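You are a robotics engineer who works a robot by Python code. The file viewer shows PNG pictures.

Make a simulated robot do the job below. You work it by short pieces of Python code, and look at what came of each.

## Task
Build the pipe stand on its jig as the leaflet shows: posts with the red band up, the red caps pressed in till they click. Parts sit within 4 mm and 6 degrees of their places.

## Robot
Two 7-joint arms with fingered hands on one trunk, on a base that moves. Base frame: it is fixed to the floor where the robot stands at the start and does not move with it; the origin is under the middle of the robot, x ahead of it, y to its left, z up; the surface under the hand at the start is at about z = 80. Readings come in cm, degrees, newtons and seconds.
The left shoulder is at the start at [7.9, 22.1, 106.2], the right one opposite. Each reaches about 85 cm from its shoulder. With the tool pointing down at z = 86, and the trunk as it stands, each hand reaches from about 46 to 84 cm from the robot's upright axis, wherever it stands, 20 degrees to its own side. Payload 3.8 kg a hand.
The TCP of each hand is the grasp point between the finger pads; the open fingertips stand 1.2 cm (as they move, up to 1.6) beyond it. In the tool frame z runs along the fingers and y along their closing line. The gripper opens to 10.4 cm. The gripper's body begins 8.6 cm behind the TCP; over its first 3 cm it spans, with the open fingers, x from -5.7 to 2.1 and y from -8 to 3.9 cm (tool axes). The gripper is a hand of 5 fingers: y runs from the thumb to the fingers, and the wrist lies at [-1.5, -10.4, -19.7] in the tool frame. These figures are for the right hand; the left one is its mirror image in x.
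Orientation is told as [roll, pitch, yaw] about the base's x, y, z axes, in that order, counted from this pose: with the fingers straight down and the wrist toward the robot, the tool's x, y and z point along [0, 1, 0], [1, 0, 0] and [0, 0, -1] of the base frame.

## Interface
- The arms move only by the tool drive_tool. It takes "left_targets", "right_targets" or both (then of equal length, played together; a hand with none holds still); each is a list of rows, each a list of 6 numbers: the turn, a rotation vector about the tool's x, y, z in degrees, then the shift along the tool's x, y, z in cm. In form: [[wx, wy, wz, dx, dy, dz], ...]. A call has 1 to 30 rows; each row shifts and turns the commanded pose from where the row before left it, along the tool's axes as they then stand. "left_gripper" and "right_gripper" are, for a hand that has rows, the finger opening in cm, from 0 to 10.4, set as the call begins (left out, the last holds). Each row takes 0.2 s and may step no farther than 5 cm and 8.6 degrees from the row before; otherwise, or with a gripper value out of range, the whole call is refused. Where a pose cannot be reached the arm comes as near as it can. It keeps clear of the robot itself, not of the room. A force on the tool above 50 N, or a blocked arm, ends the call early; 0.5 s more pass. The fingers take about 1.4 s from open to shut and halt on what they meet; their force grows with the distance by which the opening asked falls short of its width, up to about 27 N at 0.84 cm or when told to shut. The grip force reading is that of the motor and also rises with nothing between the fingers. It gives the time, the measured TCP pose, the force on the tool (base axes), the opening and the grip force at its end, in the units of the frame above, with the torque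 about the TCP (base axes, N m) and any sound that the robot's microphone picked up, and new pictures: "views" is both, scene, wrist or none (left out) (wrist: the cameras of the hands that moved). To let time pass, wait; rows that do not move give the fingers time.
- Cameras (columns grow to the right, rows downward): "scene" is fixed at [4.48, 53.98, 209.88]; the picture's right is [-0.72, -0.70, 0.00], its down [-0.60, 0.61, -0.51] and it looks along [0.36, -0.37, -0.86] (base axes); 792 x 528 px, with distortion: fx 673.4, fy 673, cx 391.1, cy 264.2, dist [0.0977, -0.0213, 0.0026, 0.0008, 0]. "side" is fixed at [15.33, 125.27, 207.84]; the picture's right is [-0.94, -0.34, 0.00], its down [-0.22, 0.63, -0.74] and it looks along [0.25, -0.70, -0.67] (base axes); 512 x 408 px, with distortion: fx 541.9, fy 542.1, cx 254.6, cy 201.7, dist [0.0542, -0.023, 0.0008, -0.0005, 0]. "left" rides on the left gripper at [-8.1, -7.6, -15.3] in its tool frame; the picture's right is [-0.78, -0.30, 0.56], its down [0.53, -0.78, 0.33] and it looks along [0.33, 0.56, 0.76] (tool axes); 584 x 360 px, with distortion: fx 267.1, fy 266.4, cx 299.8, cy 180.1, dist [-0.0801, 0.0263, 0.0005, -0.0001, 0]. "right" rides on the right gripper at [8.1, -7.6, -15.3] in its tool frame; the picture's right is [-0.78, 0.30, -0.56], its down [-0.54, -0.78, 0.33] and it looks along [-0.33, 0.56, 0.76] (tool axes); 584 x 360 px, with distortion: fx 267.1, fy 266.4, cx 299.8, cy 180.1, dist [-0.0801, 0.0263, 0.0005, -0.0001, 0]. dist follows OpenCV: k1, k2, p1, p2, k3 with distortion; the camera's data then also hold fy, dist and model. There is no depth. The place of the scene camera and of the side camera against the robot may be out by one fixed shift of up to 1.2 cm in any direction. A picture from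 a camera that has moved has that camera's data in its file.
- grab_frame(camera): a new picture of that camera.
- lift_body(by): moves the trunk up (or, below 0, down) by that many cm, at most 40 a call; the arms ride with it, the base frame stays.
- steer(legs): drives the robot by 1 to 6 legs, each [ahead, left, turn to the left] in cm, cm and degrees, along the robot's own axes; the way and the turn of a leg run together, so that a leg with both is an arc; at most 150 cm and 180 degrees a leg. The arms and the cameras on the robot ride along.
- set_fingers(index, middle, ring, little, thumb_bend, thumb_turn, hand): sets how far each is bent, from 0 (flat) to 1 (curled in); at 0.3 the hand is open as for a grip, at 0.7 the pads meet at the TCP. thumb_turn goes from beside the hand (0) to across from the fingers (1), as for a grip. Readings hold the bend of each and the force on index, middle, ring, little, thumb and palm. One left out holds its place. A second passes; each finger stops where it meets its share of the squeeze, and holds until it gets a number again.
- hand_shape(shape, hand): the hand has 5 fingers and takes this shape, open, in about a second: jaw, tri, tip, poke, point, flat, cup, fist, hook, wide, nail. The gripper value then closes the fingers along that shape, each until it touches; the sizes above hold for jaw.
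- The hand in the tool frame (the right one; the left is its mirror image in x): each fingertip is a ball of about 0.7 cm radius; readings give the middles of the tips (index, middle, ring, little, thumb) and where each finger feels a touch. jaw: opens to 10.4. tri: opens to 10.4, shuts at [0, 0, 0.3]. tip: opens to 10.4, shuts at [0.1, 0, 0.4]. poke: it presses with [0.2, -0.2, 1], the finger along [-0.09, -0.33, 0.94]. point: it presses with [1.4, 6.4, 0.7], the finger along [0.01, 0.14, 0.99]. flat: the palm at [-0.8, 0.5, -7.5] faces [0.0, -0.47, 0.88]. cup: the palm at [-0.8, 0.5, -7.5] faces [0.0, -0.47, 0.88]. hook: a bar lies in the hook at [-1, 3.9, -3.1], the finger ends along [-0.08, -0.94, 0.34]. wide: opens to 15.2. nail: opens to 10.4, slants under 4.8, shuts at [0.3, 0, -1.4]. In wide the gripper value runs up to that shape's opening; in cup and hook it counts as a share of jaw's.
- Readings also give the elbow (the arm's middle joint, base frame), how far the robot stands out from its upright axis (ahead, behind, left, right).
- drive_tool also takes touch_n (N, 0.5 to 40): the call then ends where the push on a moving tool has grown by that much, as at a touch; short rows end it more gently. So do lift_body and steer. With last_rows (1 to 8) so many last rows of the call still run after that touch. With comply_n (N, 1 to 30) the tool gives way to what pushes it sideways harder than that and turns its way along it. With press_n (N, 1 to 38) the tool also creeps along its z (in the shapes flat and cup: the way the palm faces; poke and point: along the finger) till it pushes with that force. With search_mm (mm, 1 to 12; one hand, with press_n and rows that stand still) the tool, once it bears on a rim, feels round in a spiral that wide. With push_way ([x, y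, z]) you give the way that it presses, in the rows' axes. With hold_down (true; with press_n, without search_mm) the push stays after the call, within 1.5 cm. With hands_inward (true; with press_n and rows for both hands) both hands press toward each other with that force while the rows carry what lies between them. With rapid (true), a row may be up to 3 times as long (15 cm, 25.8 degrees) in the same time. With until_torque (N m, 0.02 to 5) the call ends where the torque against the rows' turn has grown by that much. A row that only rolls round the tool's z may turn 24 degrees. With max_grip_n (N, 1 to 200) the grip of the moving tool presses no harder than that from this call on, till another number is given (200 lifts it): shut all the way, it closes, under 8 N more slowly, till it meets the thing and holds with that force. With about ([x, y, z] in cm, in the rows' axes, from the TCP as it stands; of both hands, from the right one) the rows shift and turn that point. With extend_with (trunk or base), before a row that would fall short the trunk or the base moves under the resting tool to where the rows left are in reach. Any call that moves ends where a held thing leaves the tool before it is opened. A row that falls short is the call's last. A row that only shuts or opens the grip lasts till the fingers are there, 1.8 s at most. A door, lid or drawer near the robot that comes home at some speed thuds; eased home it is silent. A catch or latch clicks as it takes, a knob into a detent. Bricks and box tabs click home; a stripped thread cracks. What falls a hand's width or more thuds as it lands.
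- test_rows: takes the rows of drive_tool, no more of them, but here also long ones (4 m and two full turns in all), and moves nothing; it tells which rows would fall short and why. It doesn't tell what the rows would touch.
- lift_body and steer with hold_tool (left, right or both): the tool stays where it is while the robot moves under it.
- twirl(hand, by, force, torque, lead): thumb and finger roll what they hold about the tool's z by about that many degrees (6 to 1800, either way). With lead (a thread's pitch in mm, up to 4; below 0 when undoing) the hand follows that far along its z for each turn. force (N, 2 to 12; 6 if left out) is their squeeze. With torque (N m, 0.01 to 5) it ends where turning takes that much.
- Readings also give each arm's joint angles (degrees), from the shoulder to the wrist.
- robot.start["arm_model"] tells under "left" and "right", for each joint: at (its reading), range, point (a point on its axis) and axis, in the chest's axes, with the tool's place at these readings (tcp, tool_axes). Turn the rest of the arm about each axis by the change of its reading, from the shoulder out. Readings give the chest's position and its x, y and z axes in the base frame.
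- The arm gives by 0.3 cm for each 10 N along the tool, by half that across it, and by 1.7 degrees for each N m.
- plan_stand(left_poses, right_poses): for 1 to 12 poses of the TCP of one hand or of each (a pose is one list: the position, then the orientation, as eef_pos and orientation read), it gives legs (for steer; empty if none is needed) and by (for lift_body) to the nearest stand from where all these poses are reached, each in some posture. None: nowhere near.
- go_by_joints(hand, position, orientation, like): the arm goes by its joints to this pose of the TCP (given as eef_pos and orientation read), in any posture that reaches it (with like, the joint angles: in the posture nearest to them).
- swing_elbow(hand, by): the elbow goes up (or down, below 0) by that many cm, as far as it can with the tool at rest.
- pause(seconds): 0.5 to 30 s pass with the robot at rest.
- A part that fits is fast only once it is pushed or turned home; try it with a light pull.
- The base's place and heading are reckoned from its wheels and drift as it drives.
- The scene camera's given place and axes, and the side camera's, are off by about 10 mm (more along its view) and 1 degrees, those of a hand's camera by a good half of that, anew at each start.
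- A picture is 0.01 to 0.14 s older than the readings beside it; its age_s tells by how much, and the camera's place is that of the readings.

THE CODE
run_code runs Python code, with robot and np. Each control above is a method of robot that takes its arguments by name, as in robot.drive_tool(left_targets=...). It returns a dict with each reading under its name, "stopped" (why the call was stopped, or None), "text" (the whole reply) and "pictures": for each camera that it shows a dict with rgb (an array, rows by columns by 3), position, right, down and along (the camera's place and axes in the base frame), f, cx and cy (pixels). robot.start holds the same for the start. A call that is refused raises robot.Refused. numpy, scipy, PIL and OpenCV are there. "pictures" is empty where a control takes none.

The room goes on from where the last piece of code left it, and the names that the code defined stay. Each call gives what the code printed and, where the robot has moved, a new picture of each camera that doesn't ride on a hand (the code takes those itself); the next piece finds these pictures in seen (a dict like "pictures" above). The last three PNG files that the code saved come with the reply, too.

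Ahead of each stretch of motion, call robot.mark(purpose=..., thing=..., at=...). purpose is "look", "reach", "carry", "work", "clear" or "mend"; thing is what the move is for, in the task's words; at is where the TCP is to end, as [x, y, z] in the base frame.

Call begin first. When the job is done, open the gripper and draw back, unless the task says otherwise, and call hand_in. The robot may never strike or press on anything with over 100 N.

Request:
begin()

```text
The code runs in /workdir/runs/start0.
t: 0.0
left_eef_pos: [40.19, 26.08, 104.8]
left_orientation: [0.0, 0.1, -0.1]
left_wrist_force: [-0.1, 0.6, -0.4]
left_ft_torque: [0.0, -0.02, 0.02]
left_width: 10.38
left_grasp_force: 0.0
left_shape: jaw
left_bend: [0.3, 0.3, 0.3, 0.3, 0.3, 0.97]
left_finger forces: [0.0, 0.0, 0.0, 0.0, 0.0, 0.0]
left_fingertips: [[-0.55, 5.8, 0.28], [1.1, 5.85, 0.37], [2.8, 5.95, -0.03], [4.3, 5.65, -1.9], [0.01, -5.94, 0.17]]
left_joint angles: [67.0, 64.0, -6.7, 135.8, 79.1, -115.0, 48.6]
left_elbow: [20.29, 48.24, 100.78]
right_eef_pos: [48.1, -12.61, 103.08]
right_orientation: [0.1, 0.0, -0.1]
right_wrist_force: [0.0, -0.7, 0.5]
right_ft_torque: [-0.02, 0.0, -0.01]
right_width: 10.35
right_grasp_force: 0.1
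right_shape: jaw
right_bend: [0.3, 0.3, 0.3, 0.3, 0.3, 0.97]
right_finger forces: [0.0, 0.1, 0.1, 0.0, 0.0, 0.1]
right_fingertips: [[0.63, 5.76, 0.29], [-1.06, 5.89, 0.35], [-2.75, 5.93, -0.01], [-4.25, 5.72, -1.87], [0.03, -5.87, 0.23]]
right_joint angles: [89.8, 39.7, -43.0, 122.9, 61.0, -115.2, 60.5]
right_elbow: [31.58, -39.29, 102.69]
trunk travel left (down, up): [-15.0, 30.6]
robot x, y, heading: [0.12, -0.06, -0.3]
stands out: [55.7, 31.6, 56.1, 46.6]
chest position: [4.01, 0.02, 107.23]
chest axes: [[0.97, 0.0, -0.243], [0.0, 1.0, 0.0], [0.243, 0.0, 0.97]]
at 0 s; pictures: scene, side
```

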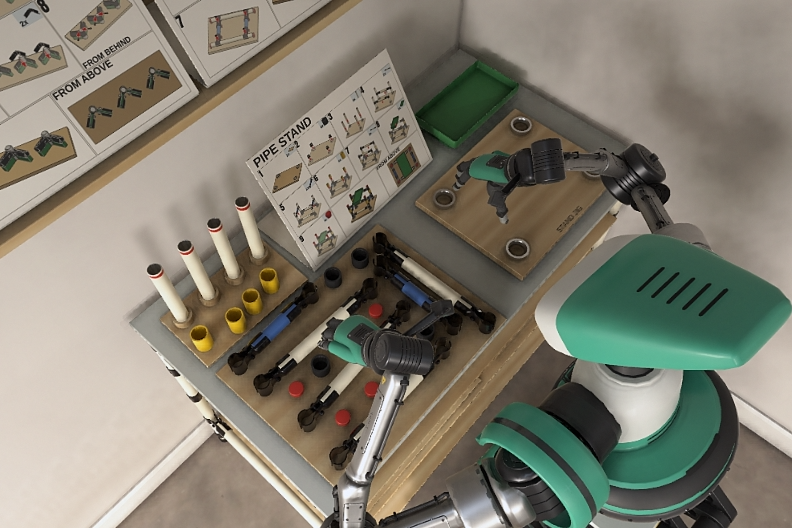

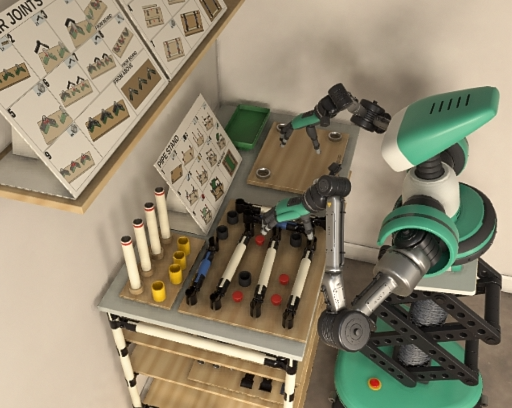

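```python
import numpy as np, cv2, os
from PIL import Image
print(robot.start.keys())
print(robot.start['arm_model'])
pics={}
for c in ['scene','side','left','right']:
    r=robot.grab_frame(camera=c)
    print(r.keys())
    p=r['pictures'][c]
    pics[c]=p
    print(c,{k:v for k,v in p.items() if k!='rgb'})
def save(img,name,s=1,box=None):
    if box is not None:
        img=img[box[1]:box[3],box[0]:box[2]]
    if s!=1: img=cv2.resize(img,None,fx=s,fy=s,interpolation=cv2.INTER_CUBIC)
    Image.fromarray(img.astype(np.uint8)).save(name)
save(pics['scene']['rgb'],'a.png',5,(240,40,440,280))
save(pics['left']['rgb'],'b.png',2)
save(pics['right']['rgb'],'c.png',2)
```

```text
dict_keys(['stopped', 'text', 't', 'left_eef_pos', 'left_orientation', 'left_wrist_force', 'left_ft_torque', 'left_width', 'left_grasp_force', 'left_shape', 'left_bend', 'left_finger forces', 'left_fingertips', 'left_joint angles', 'left_elbow', 'right_eef_pos', 'right_orientation', 'right_wrist_force', 'right_ft_torque', 'right_width', 'right_grasp_force', 'right_shape', 'right_bend', 'right_finger forces', 'right_fingertips', 'right_joint angles', 'right_elbow', 'trunk travel left (down, up)', 'robot x, y, heading', 'stands out', 'chest position', 'chest axes', 'pictures', 'arm_model'])
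{'left': {'at': [67.01, 63.95, -6.72, 135.76, 79.1, -114.99, 48.56], 'range': [[-66.0, 170.0], [-23.0, 147.0], [-147.0, 147.0], [2.0, 144.0], [-164.0, 164.0], [-115.0, 115.0], [-172.0, 172.0]], 'point': [[3.96, 15.2, 0.02], [3.96, 22.11, 0.02], [7.51, 29.98, -1.48], [17.2, 48.19, -2.4], [19.57, 42.8, 6.78], [20.65, 27.65, 23.11], [24.93, 27.65, 19.65]], 'axis': [[0.0, -1.0, 0.0], [0.3903, 0.0, 0.9207], [-0.4043, -0.8984, 0.1714], [0.7758, -0.4361, -0.456], [-0.0484, 0.6795, -0.7321], [-0.4711, -0.6618, -0.5832], [-0.7778, -0.0001, 0.6285]], 'slides': [False, False, False, False, False, False, False], 'tcp': [35.57, 26.15, 6.51], 'tool_axes': [[-0.0001, 1.0, 0.0], [0.97, 0.0001, 0.243], [0.243, 0.0001, -0.97]]}, 'right': {'at': [89.84, 39.74, -43.03, 122.88, 60.97, -115.17, 60.48], 'range': [[-66.0, 170.0], [-23.0, 147.0], [-147.0, 147.0], [2.0, 144.0], [-164.0, 164.0], [-115.0, 115.0], [-172.0, 172.0]], 'point': [[3.96, -15.21, 0.02], [3.96, -22.11, 0.02], [10.7, -27.72, 0.0], [27.71, -39.23, 2.12], [29.81, -31.71, 9.73], [28.71, -14.14, 23.43], [32.98, -14.15, 19.97]], 'axis': [[0.0, -1.0, 0.0], [-0.0025, 0.0, -1.0], [0.7689, -0.6393, -0.002], [-0.4656, -0.5621, 0.6835], [-0.0495, 0.7877, 0.6141], [0.5466, -0.4932, 0.6767], [0.7776, -0.0008, -0.6288]], 'slides': [False, False, False, False, False, False, False], 'tcp': [43.63, -12.66, 6.83], 'tool_axes': [[0.001, 1.0, -0.0001], [0.9701, -0.001, 0.2426], [0.2426, -0.0003, -0.9701]]}}
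dict_keys(['stopped', 'text', 'taken', 'pictures'])
scene {'position': array([  4.48,  53.98, 209.88]), 'right': array([-0.7155, -0.6986,  0.    ]), 'down': array([-0.6001,  0.6147, -0.5119]), 'along': array([ 0.3576, -0.3662, -0.8591]), 'f': 673.4, 'cx': 391.1, 'cy': 264.2, 'fy': 673.0, 'dist': array([ 0.0977, -0.0213,  0.0026,  0.0008,  0.    ]), 'model': 'radial', 'age_s': 0.111}
dict_keys(['stopped', 'text', 'taken', 'pictures'])
side {'position': array([ 15.33, 125.27, 207.84]), 'right': array([-0.9419, -0.3358,  0.    ]), 'down': array([-0.2244,  0.6294, -0.744 ]), 'along': array([ 0.2498, -0.7008, -0.6682]), 'f': 541.9, 'cx': 254.6, 'cy': 201.7, 'fy': 542.1, 'dist': array([ 0.0542, -0.023 ,  0.0008, -0.0005,  0.    ]), 'model': 'radial', 'age_s': 0.095}
dict_keys(['stopped', 'text', 'taken', 'pictures'])
left {'position': array([ 32.55,  17.96, 120.1 ]), 'right': array([-0.2965, -0.7766, -0.5558]), 'down': array([-0.7779,  0.5341, -0.3313]), 'along': array([ 0.5541,  0.334 , -0.7625]), 'f': 267.1, 'cx': 299.8, 'cy': 180.1, 'fy': 266.4, 'dist': array([-0.0801,  0.0263,  0.0005, -0.0001,  0.    ]), 'model': 'radial', 'age_s': 0.022}
dict_keys(['stopped', 'text', 'taken', 'pictures'])
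right {'position': array([ 40.59,  -4.37, 118.43]), 'right': array([ 0.2953, -0.7763,  0.557 ]), 'down': array([-0.7776, -0.534 , -0.3321]), 'along': array([ 0.5553, -0.335 , -0.7613]), 'f': 267.1, 'cx': 299.8, 'cy': 180.1, 'fy': 266.4, 'dist': array([-0.0801,  0.0263,  0.0005, -0.0001,  0.    ]), 'model': 'radial', 'age_s': 0.044}
at 0 s; pictures: a.png, b.png, c.png
```

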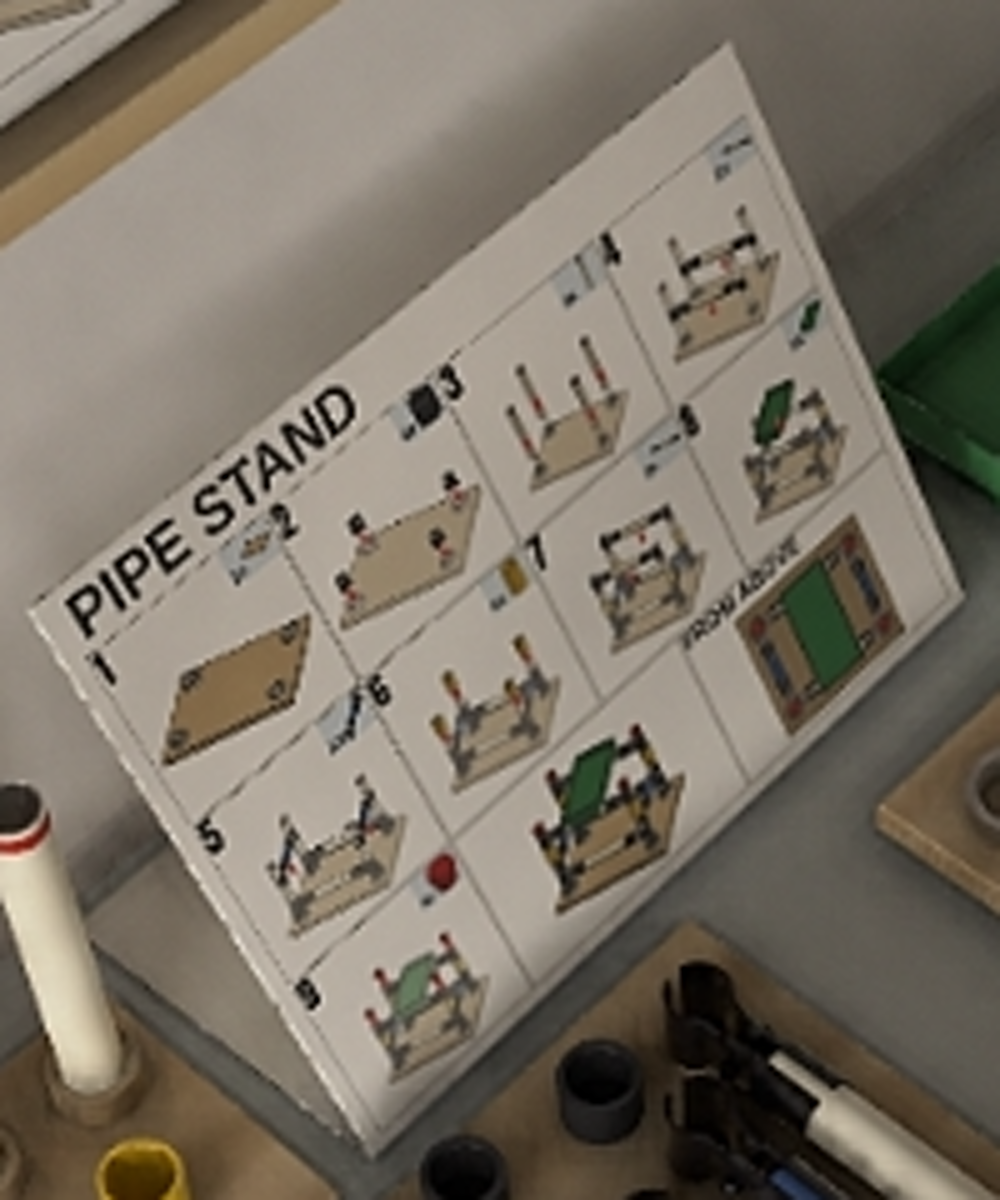

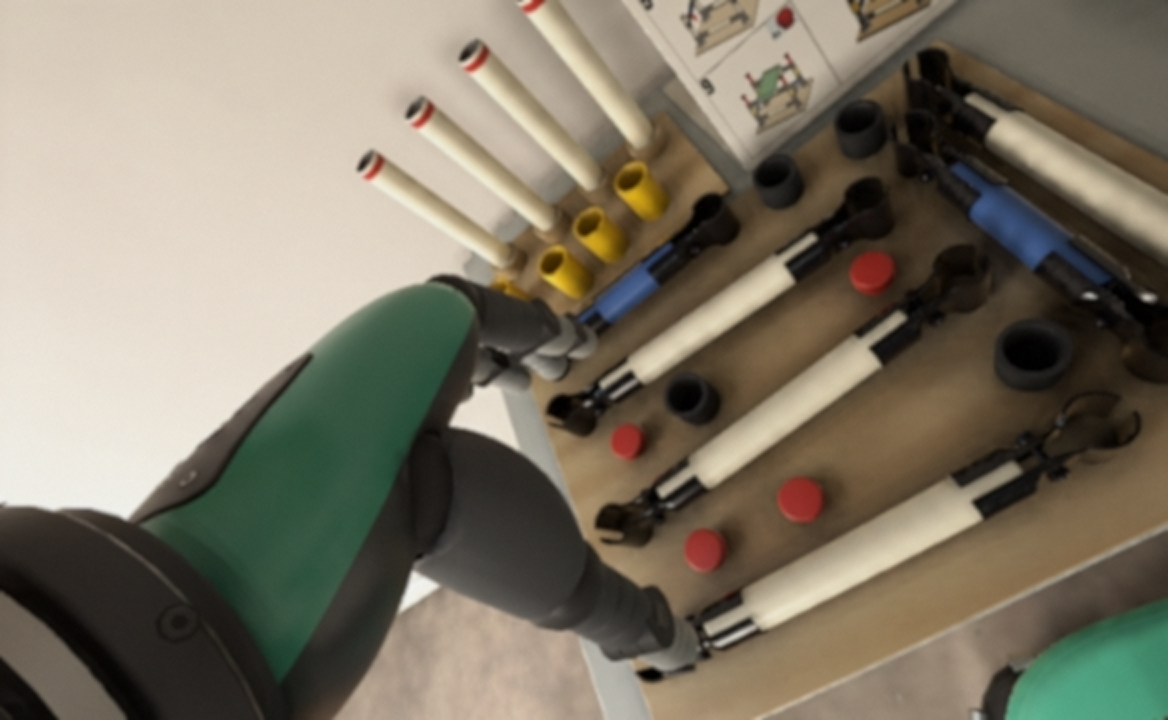

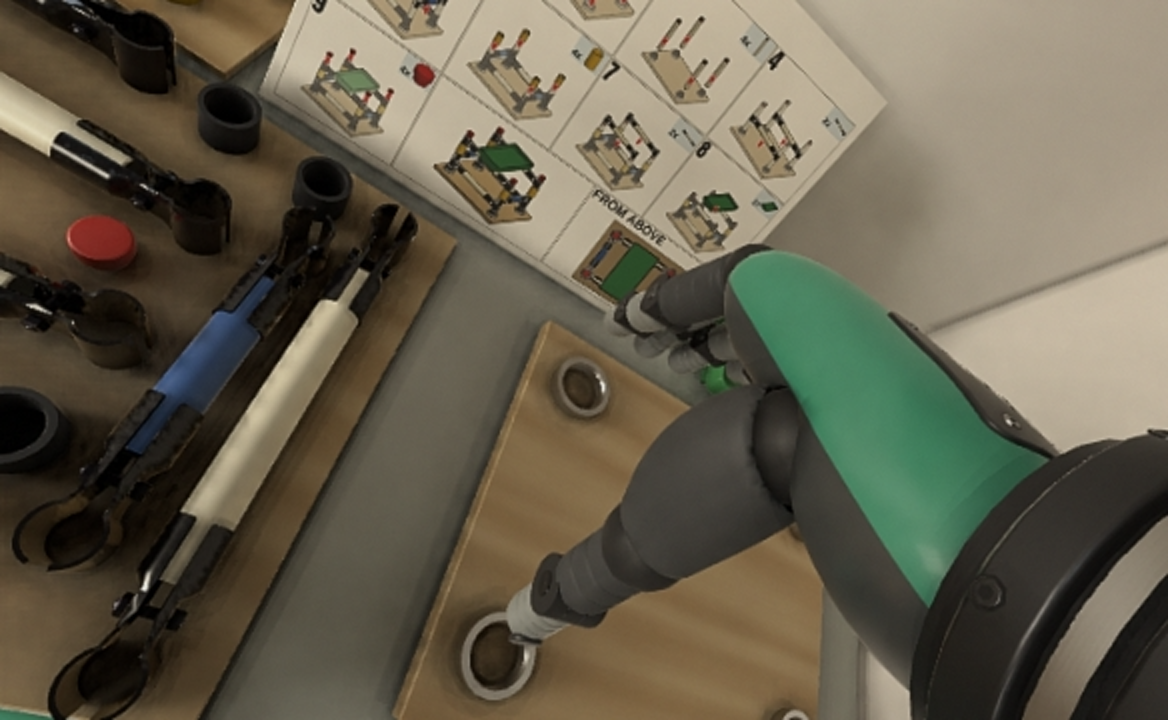

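```python
def grab(c,n=1):
    ims=[]
    for i in range(n):
        p=robot.grab_frame(camera=c)['pictures'][c]
        ims.append(p['rgb'].astype(np.float32))
    p=dict(p); p['rgb']=np.mean(ims,0)
    return p
def save(img,name,s=1,box=None,gamma=None):
    if box is not None:
        img=img[box[1]:box[3],box[0]:box[2]]
    img=img.astype(np.float32)
    if gamma: img=255*(np.clip(img,0,255)/255)**gamma
    if s!=1: img=cv2.resize(img,None,fx=s,fy=s,interpolation=cv2.INTER_CUBIC)
    Image.fromarray(np.clip(img,0,255).astype(np.uint8)).save(name)
P0={c:grab(c,8) for c in ['scene','side','left','right']}
src=np.float32([[245.5,161.5],[386,48.5],[432.5,159.5],[314.5,271.5]])
dst=np.float32([[0,0],[1400,0],[1400,1000],[0,1000]])
H=cv2.getPerspectiveTransform(src,dst)
save(cv2.warpPerspective(P0['scene']['rgb'],H,(1400,1000),flags=cv2.INTER_LANCZOS4),'a.png')
save(P0['scene']['rgb'],'b.png',3.5,(120,180,520,500),gamma=0.7)
save(P0['right']['rgb'],'c.png',4.5,(120,0,450,170))
```

```text
at 0 s; pictures: a.png, b.png, c.png
```

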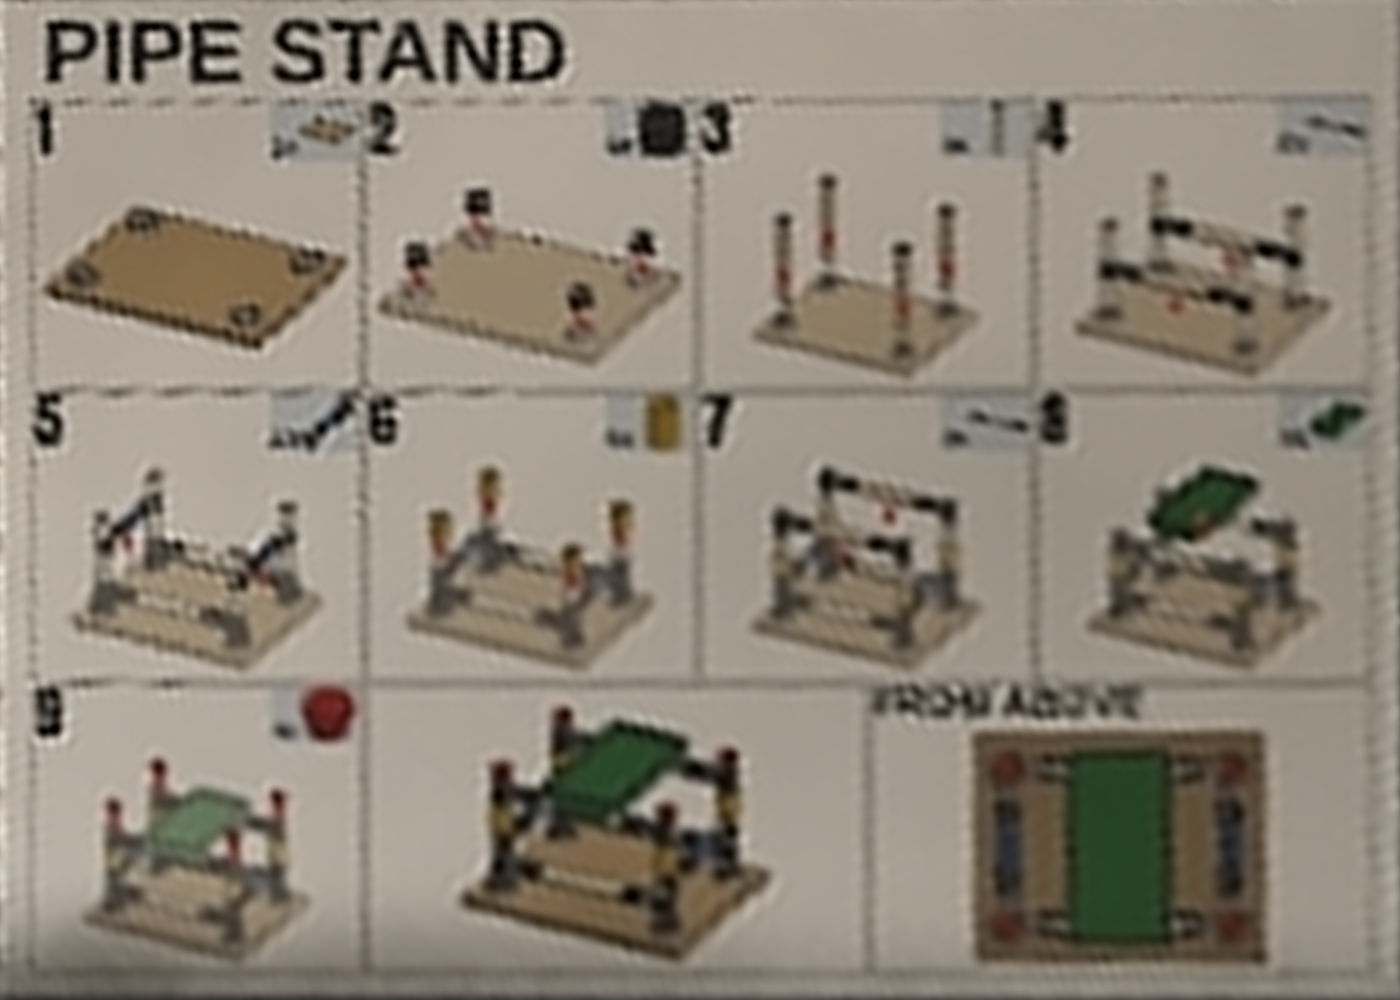

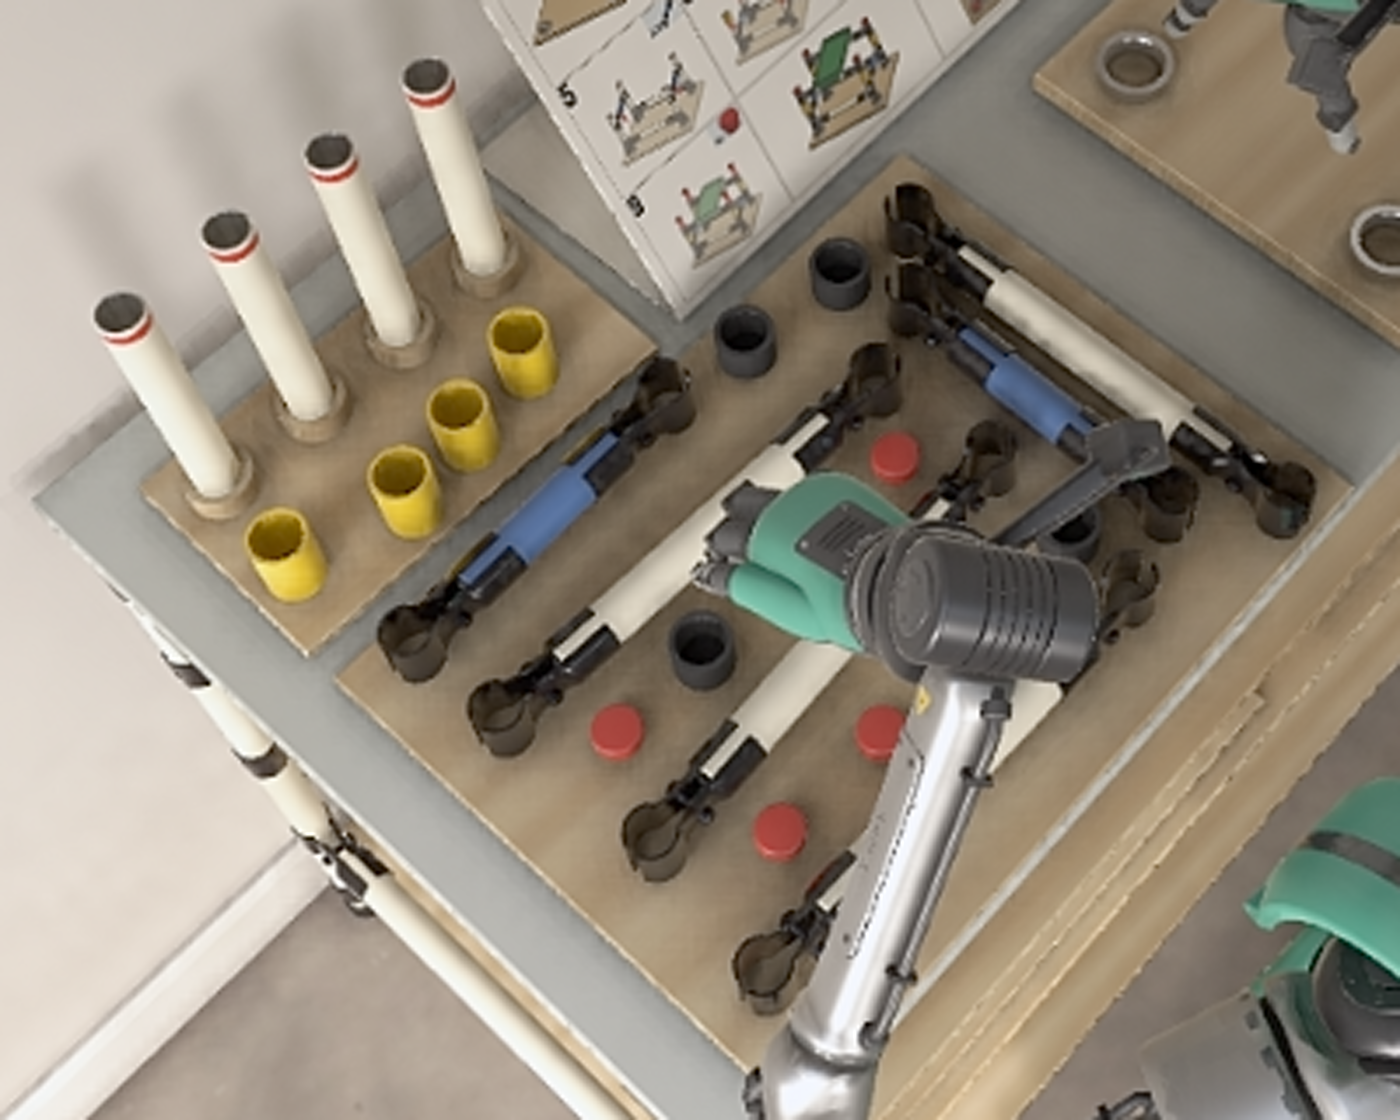

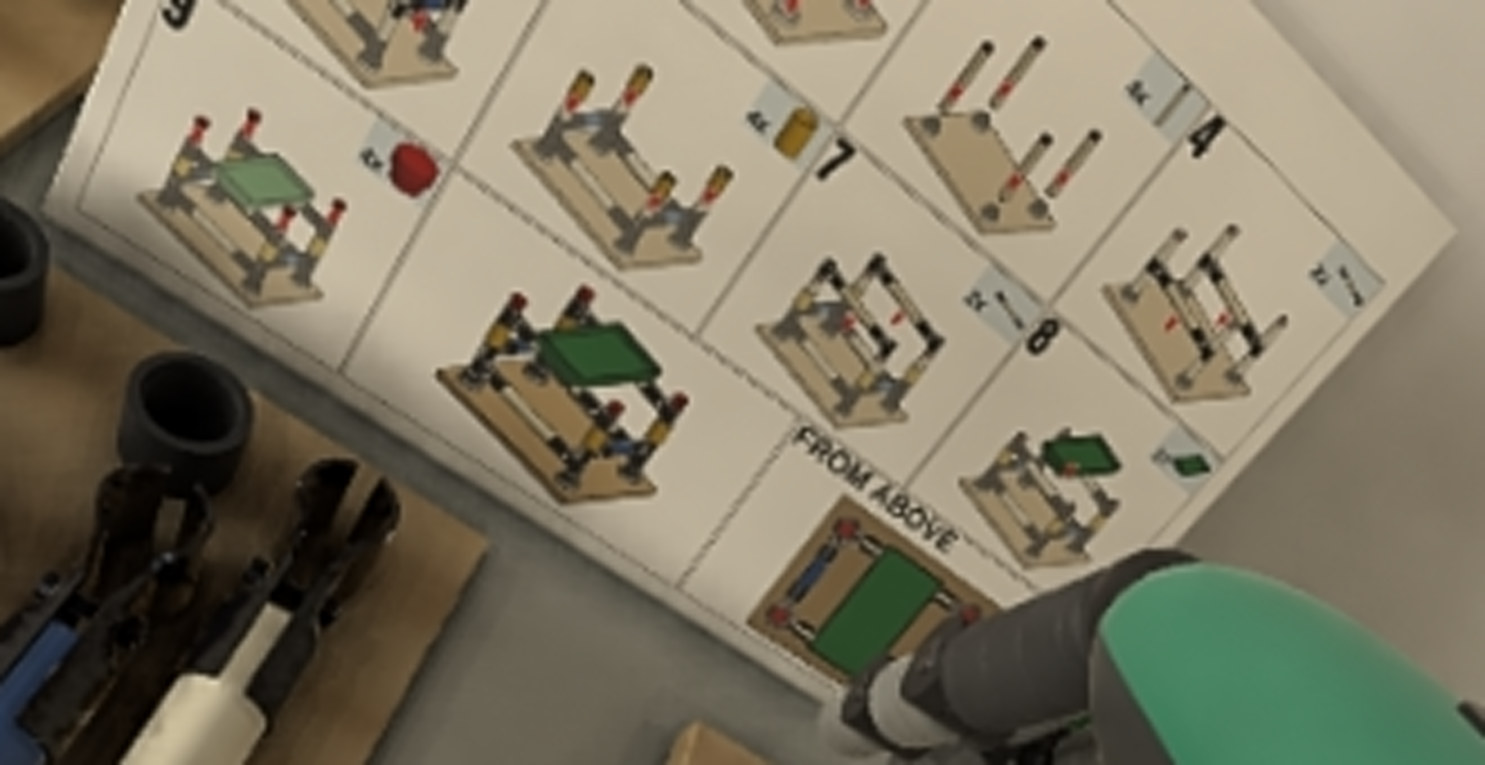

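```python
def grid(img,name,s,box,gamma=None,step=20,pts=None):
    im=img[box[1]:box[3],box[0]:box[2]].astype(np.float32)
    if gamma: im=255*(np.clip(im,0,255)/255)**gamma
    im=cv2.resize(im,None,fx=s,fy=s,interpolation=cv2.INTER_CUBIC)
    im=np.ascontiguousarray(np.clip(im,0,255).astype(np.uint8))
    if step:
      for x in range((box[0]//step+1)*step,box[2],step):
        X=int(round((x-box[0]+0.5)*s-0.5))
        cv2.line(im,(X,0),(X,8),(0,255,255),1); cv2.putText(im,str(x),(X-12,20),0,0.4,(0,0,255),1)
        for y in range((box[1]//step+1)*step,box[3],step):
            Y=int(round((y-box[1]+0.5)*s-0.5)); cv2.circle(im,(X,Y),1,(0,255,255),-1)
      for y in range((box[1]//step+1)*step,box[3],step):
        Y=int(round((y-box[1]+0.5)*s-0.5))
        cv2.line(im,(0,Y),(8,Y),(0,255,255),1); cv2.putText(im,str(y),(10,Y+4),0,0.4,(0,0,255),1)
    if pts is not None:
        for q in pts:
            X=(q[0]-box[0]+0.5)*s-0.5;Y=(q[1]-box[1]+0.5)*s-0.5
            if abs(X)<5000 and abs(Y)<5000: cv2.circle(im,(int(round(X*16)),int(round(Y*16))),20,(255,0,255),-1,cv2.LINE_AA,4)
    Image.fromarray(im).save(name)
grid(P0['scene']['rgb'],'a.png',5,(400,40,660,300),0.7)
grid(P0['side']['rgb'],'b.png',5,(90,170,350,370),0.7)
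grid(P0['side']['rgb'],'c.png',6,(190,80,380,220),0.7)
```

```text
at 0 s; pictures: a.png, b.png, c.png
```

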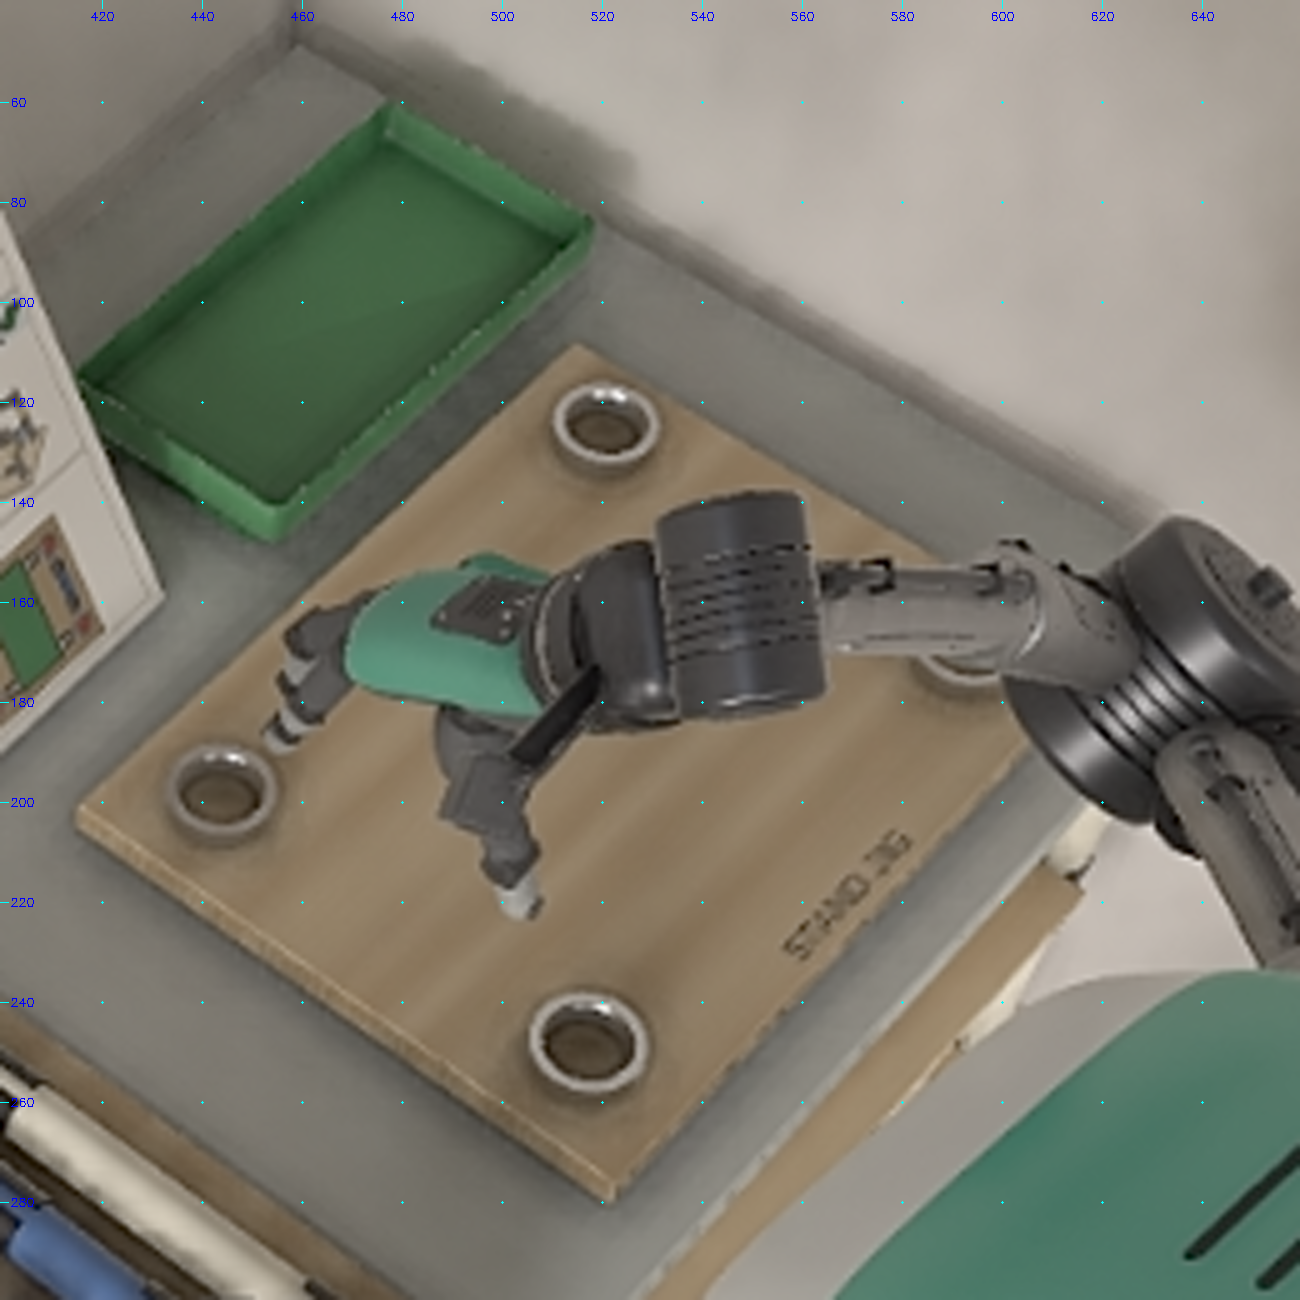

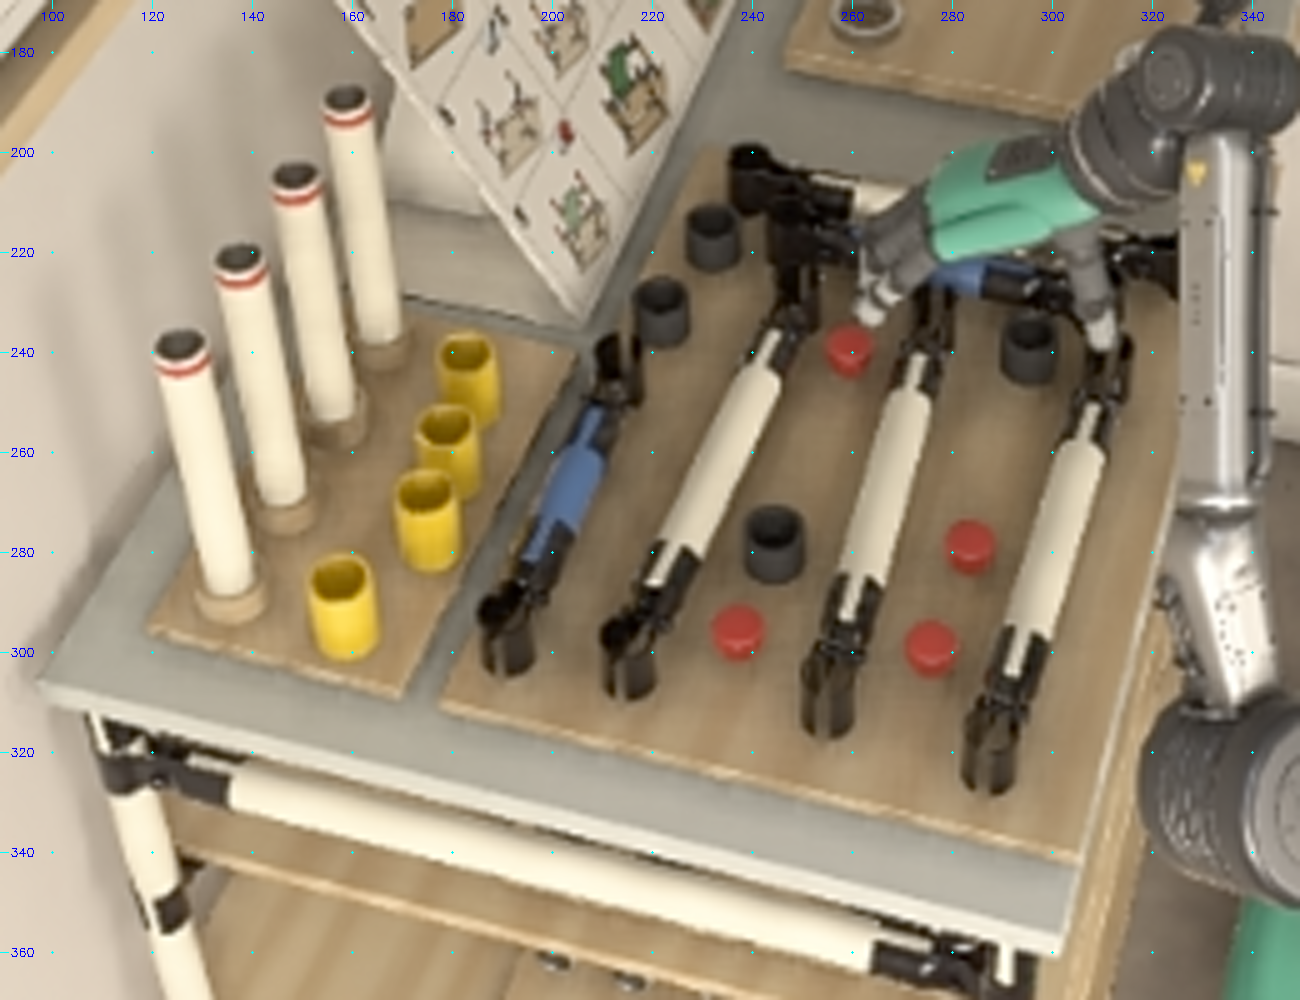

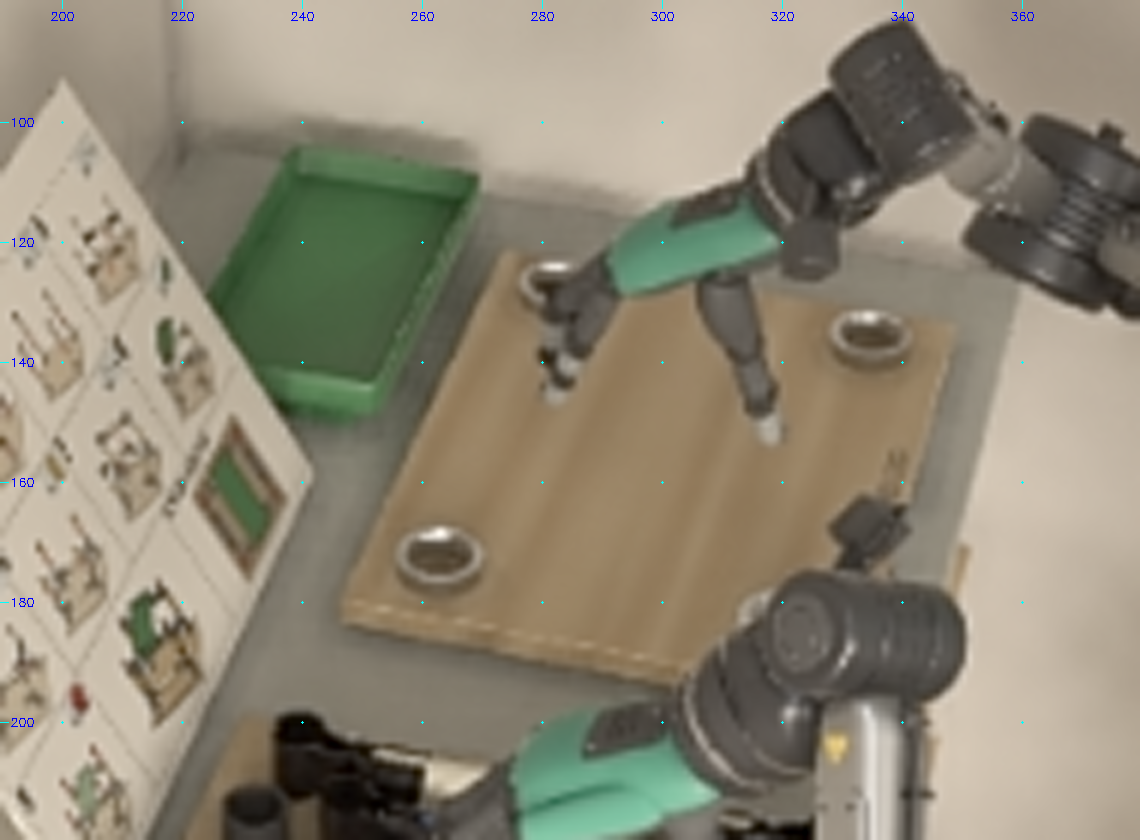

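```python
grid(P0['scene']['rgb'],'a.png',5,(130,185,410,480),0.7)
grid(P0['left']['rgb'],'b.png',4,(170,0,584,360),0.6)
grid(P0['right']['rgb'],'c.png',4,(0,0,420,360),0.6)
```

```text
at 0 s; pictures: a.png, b.png, c.png
```

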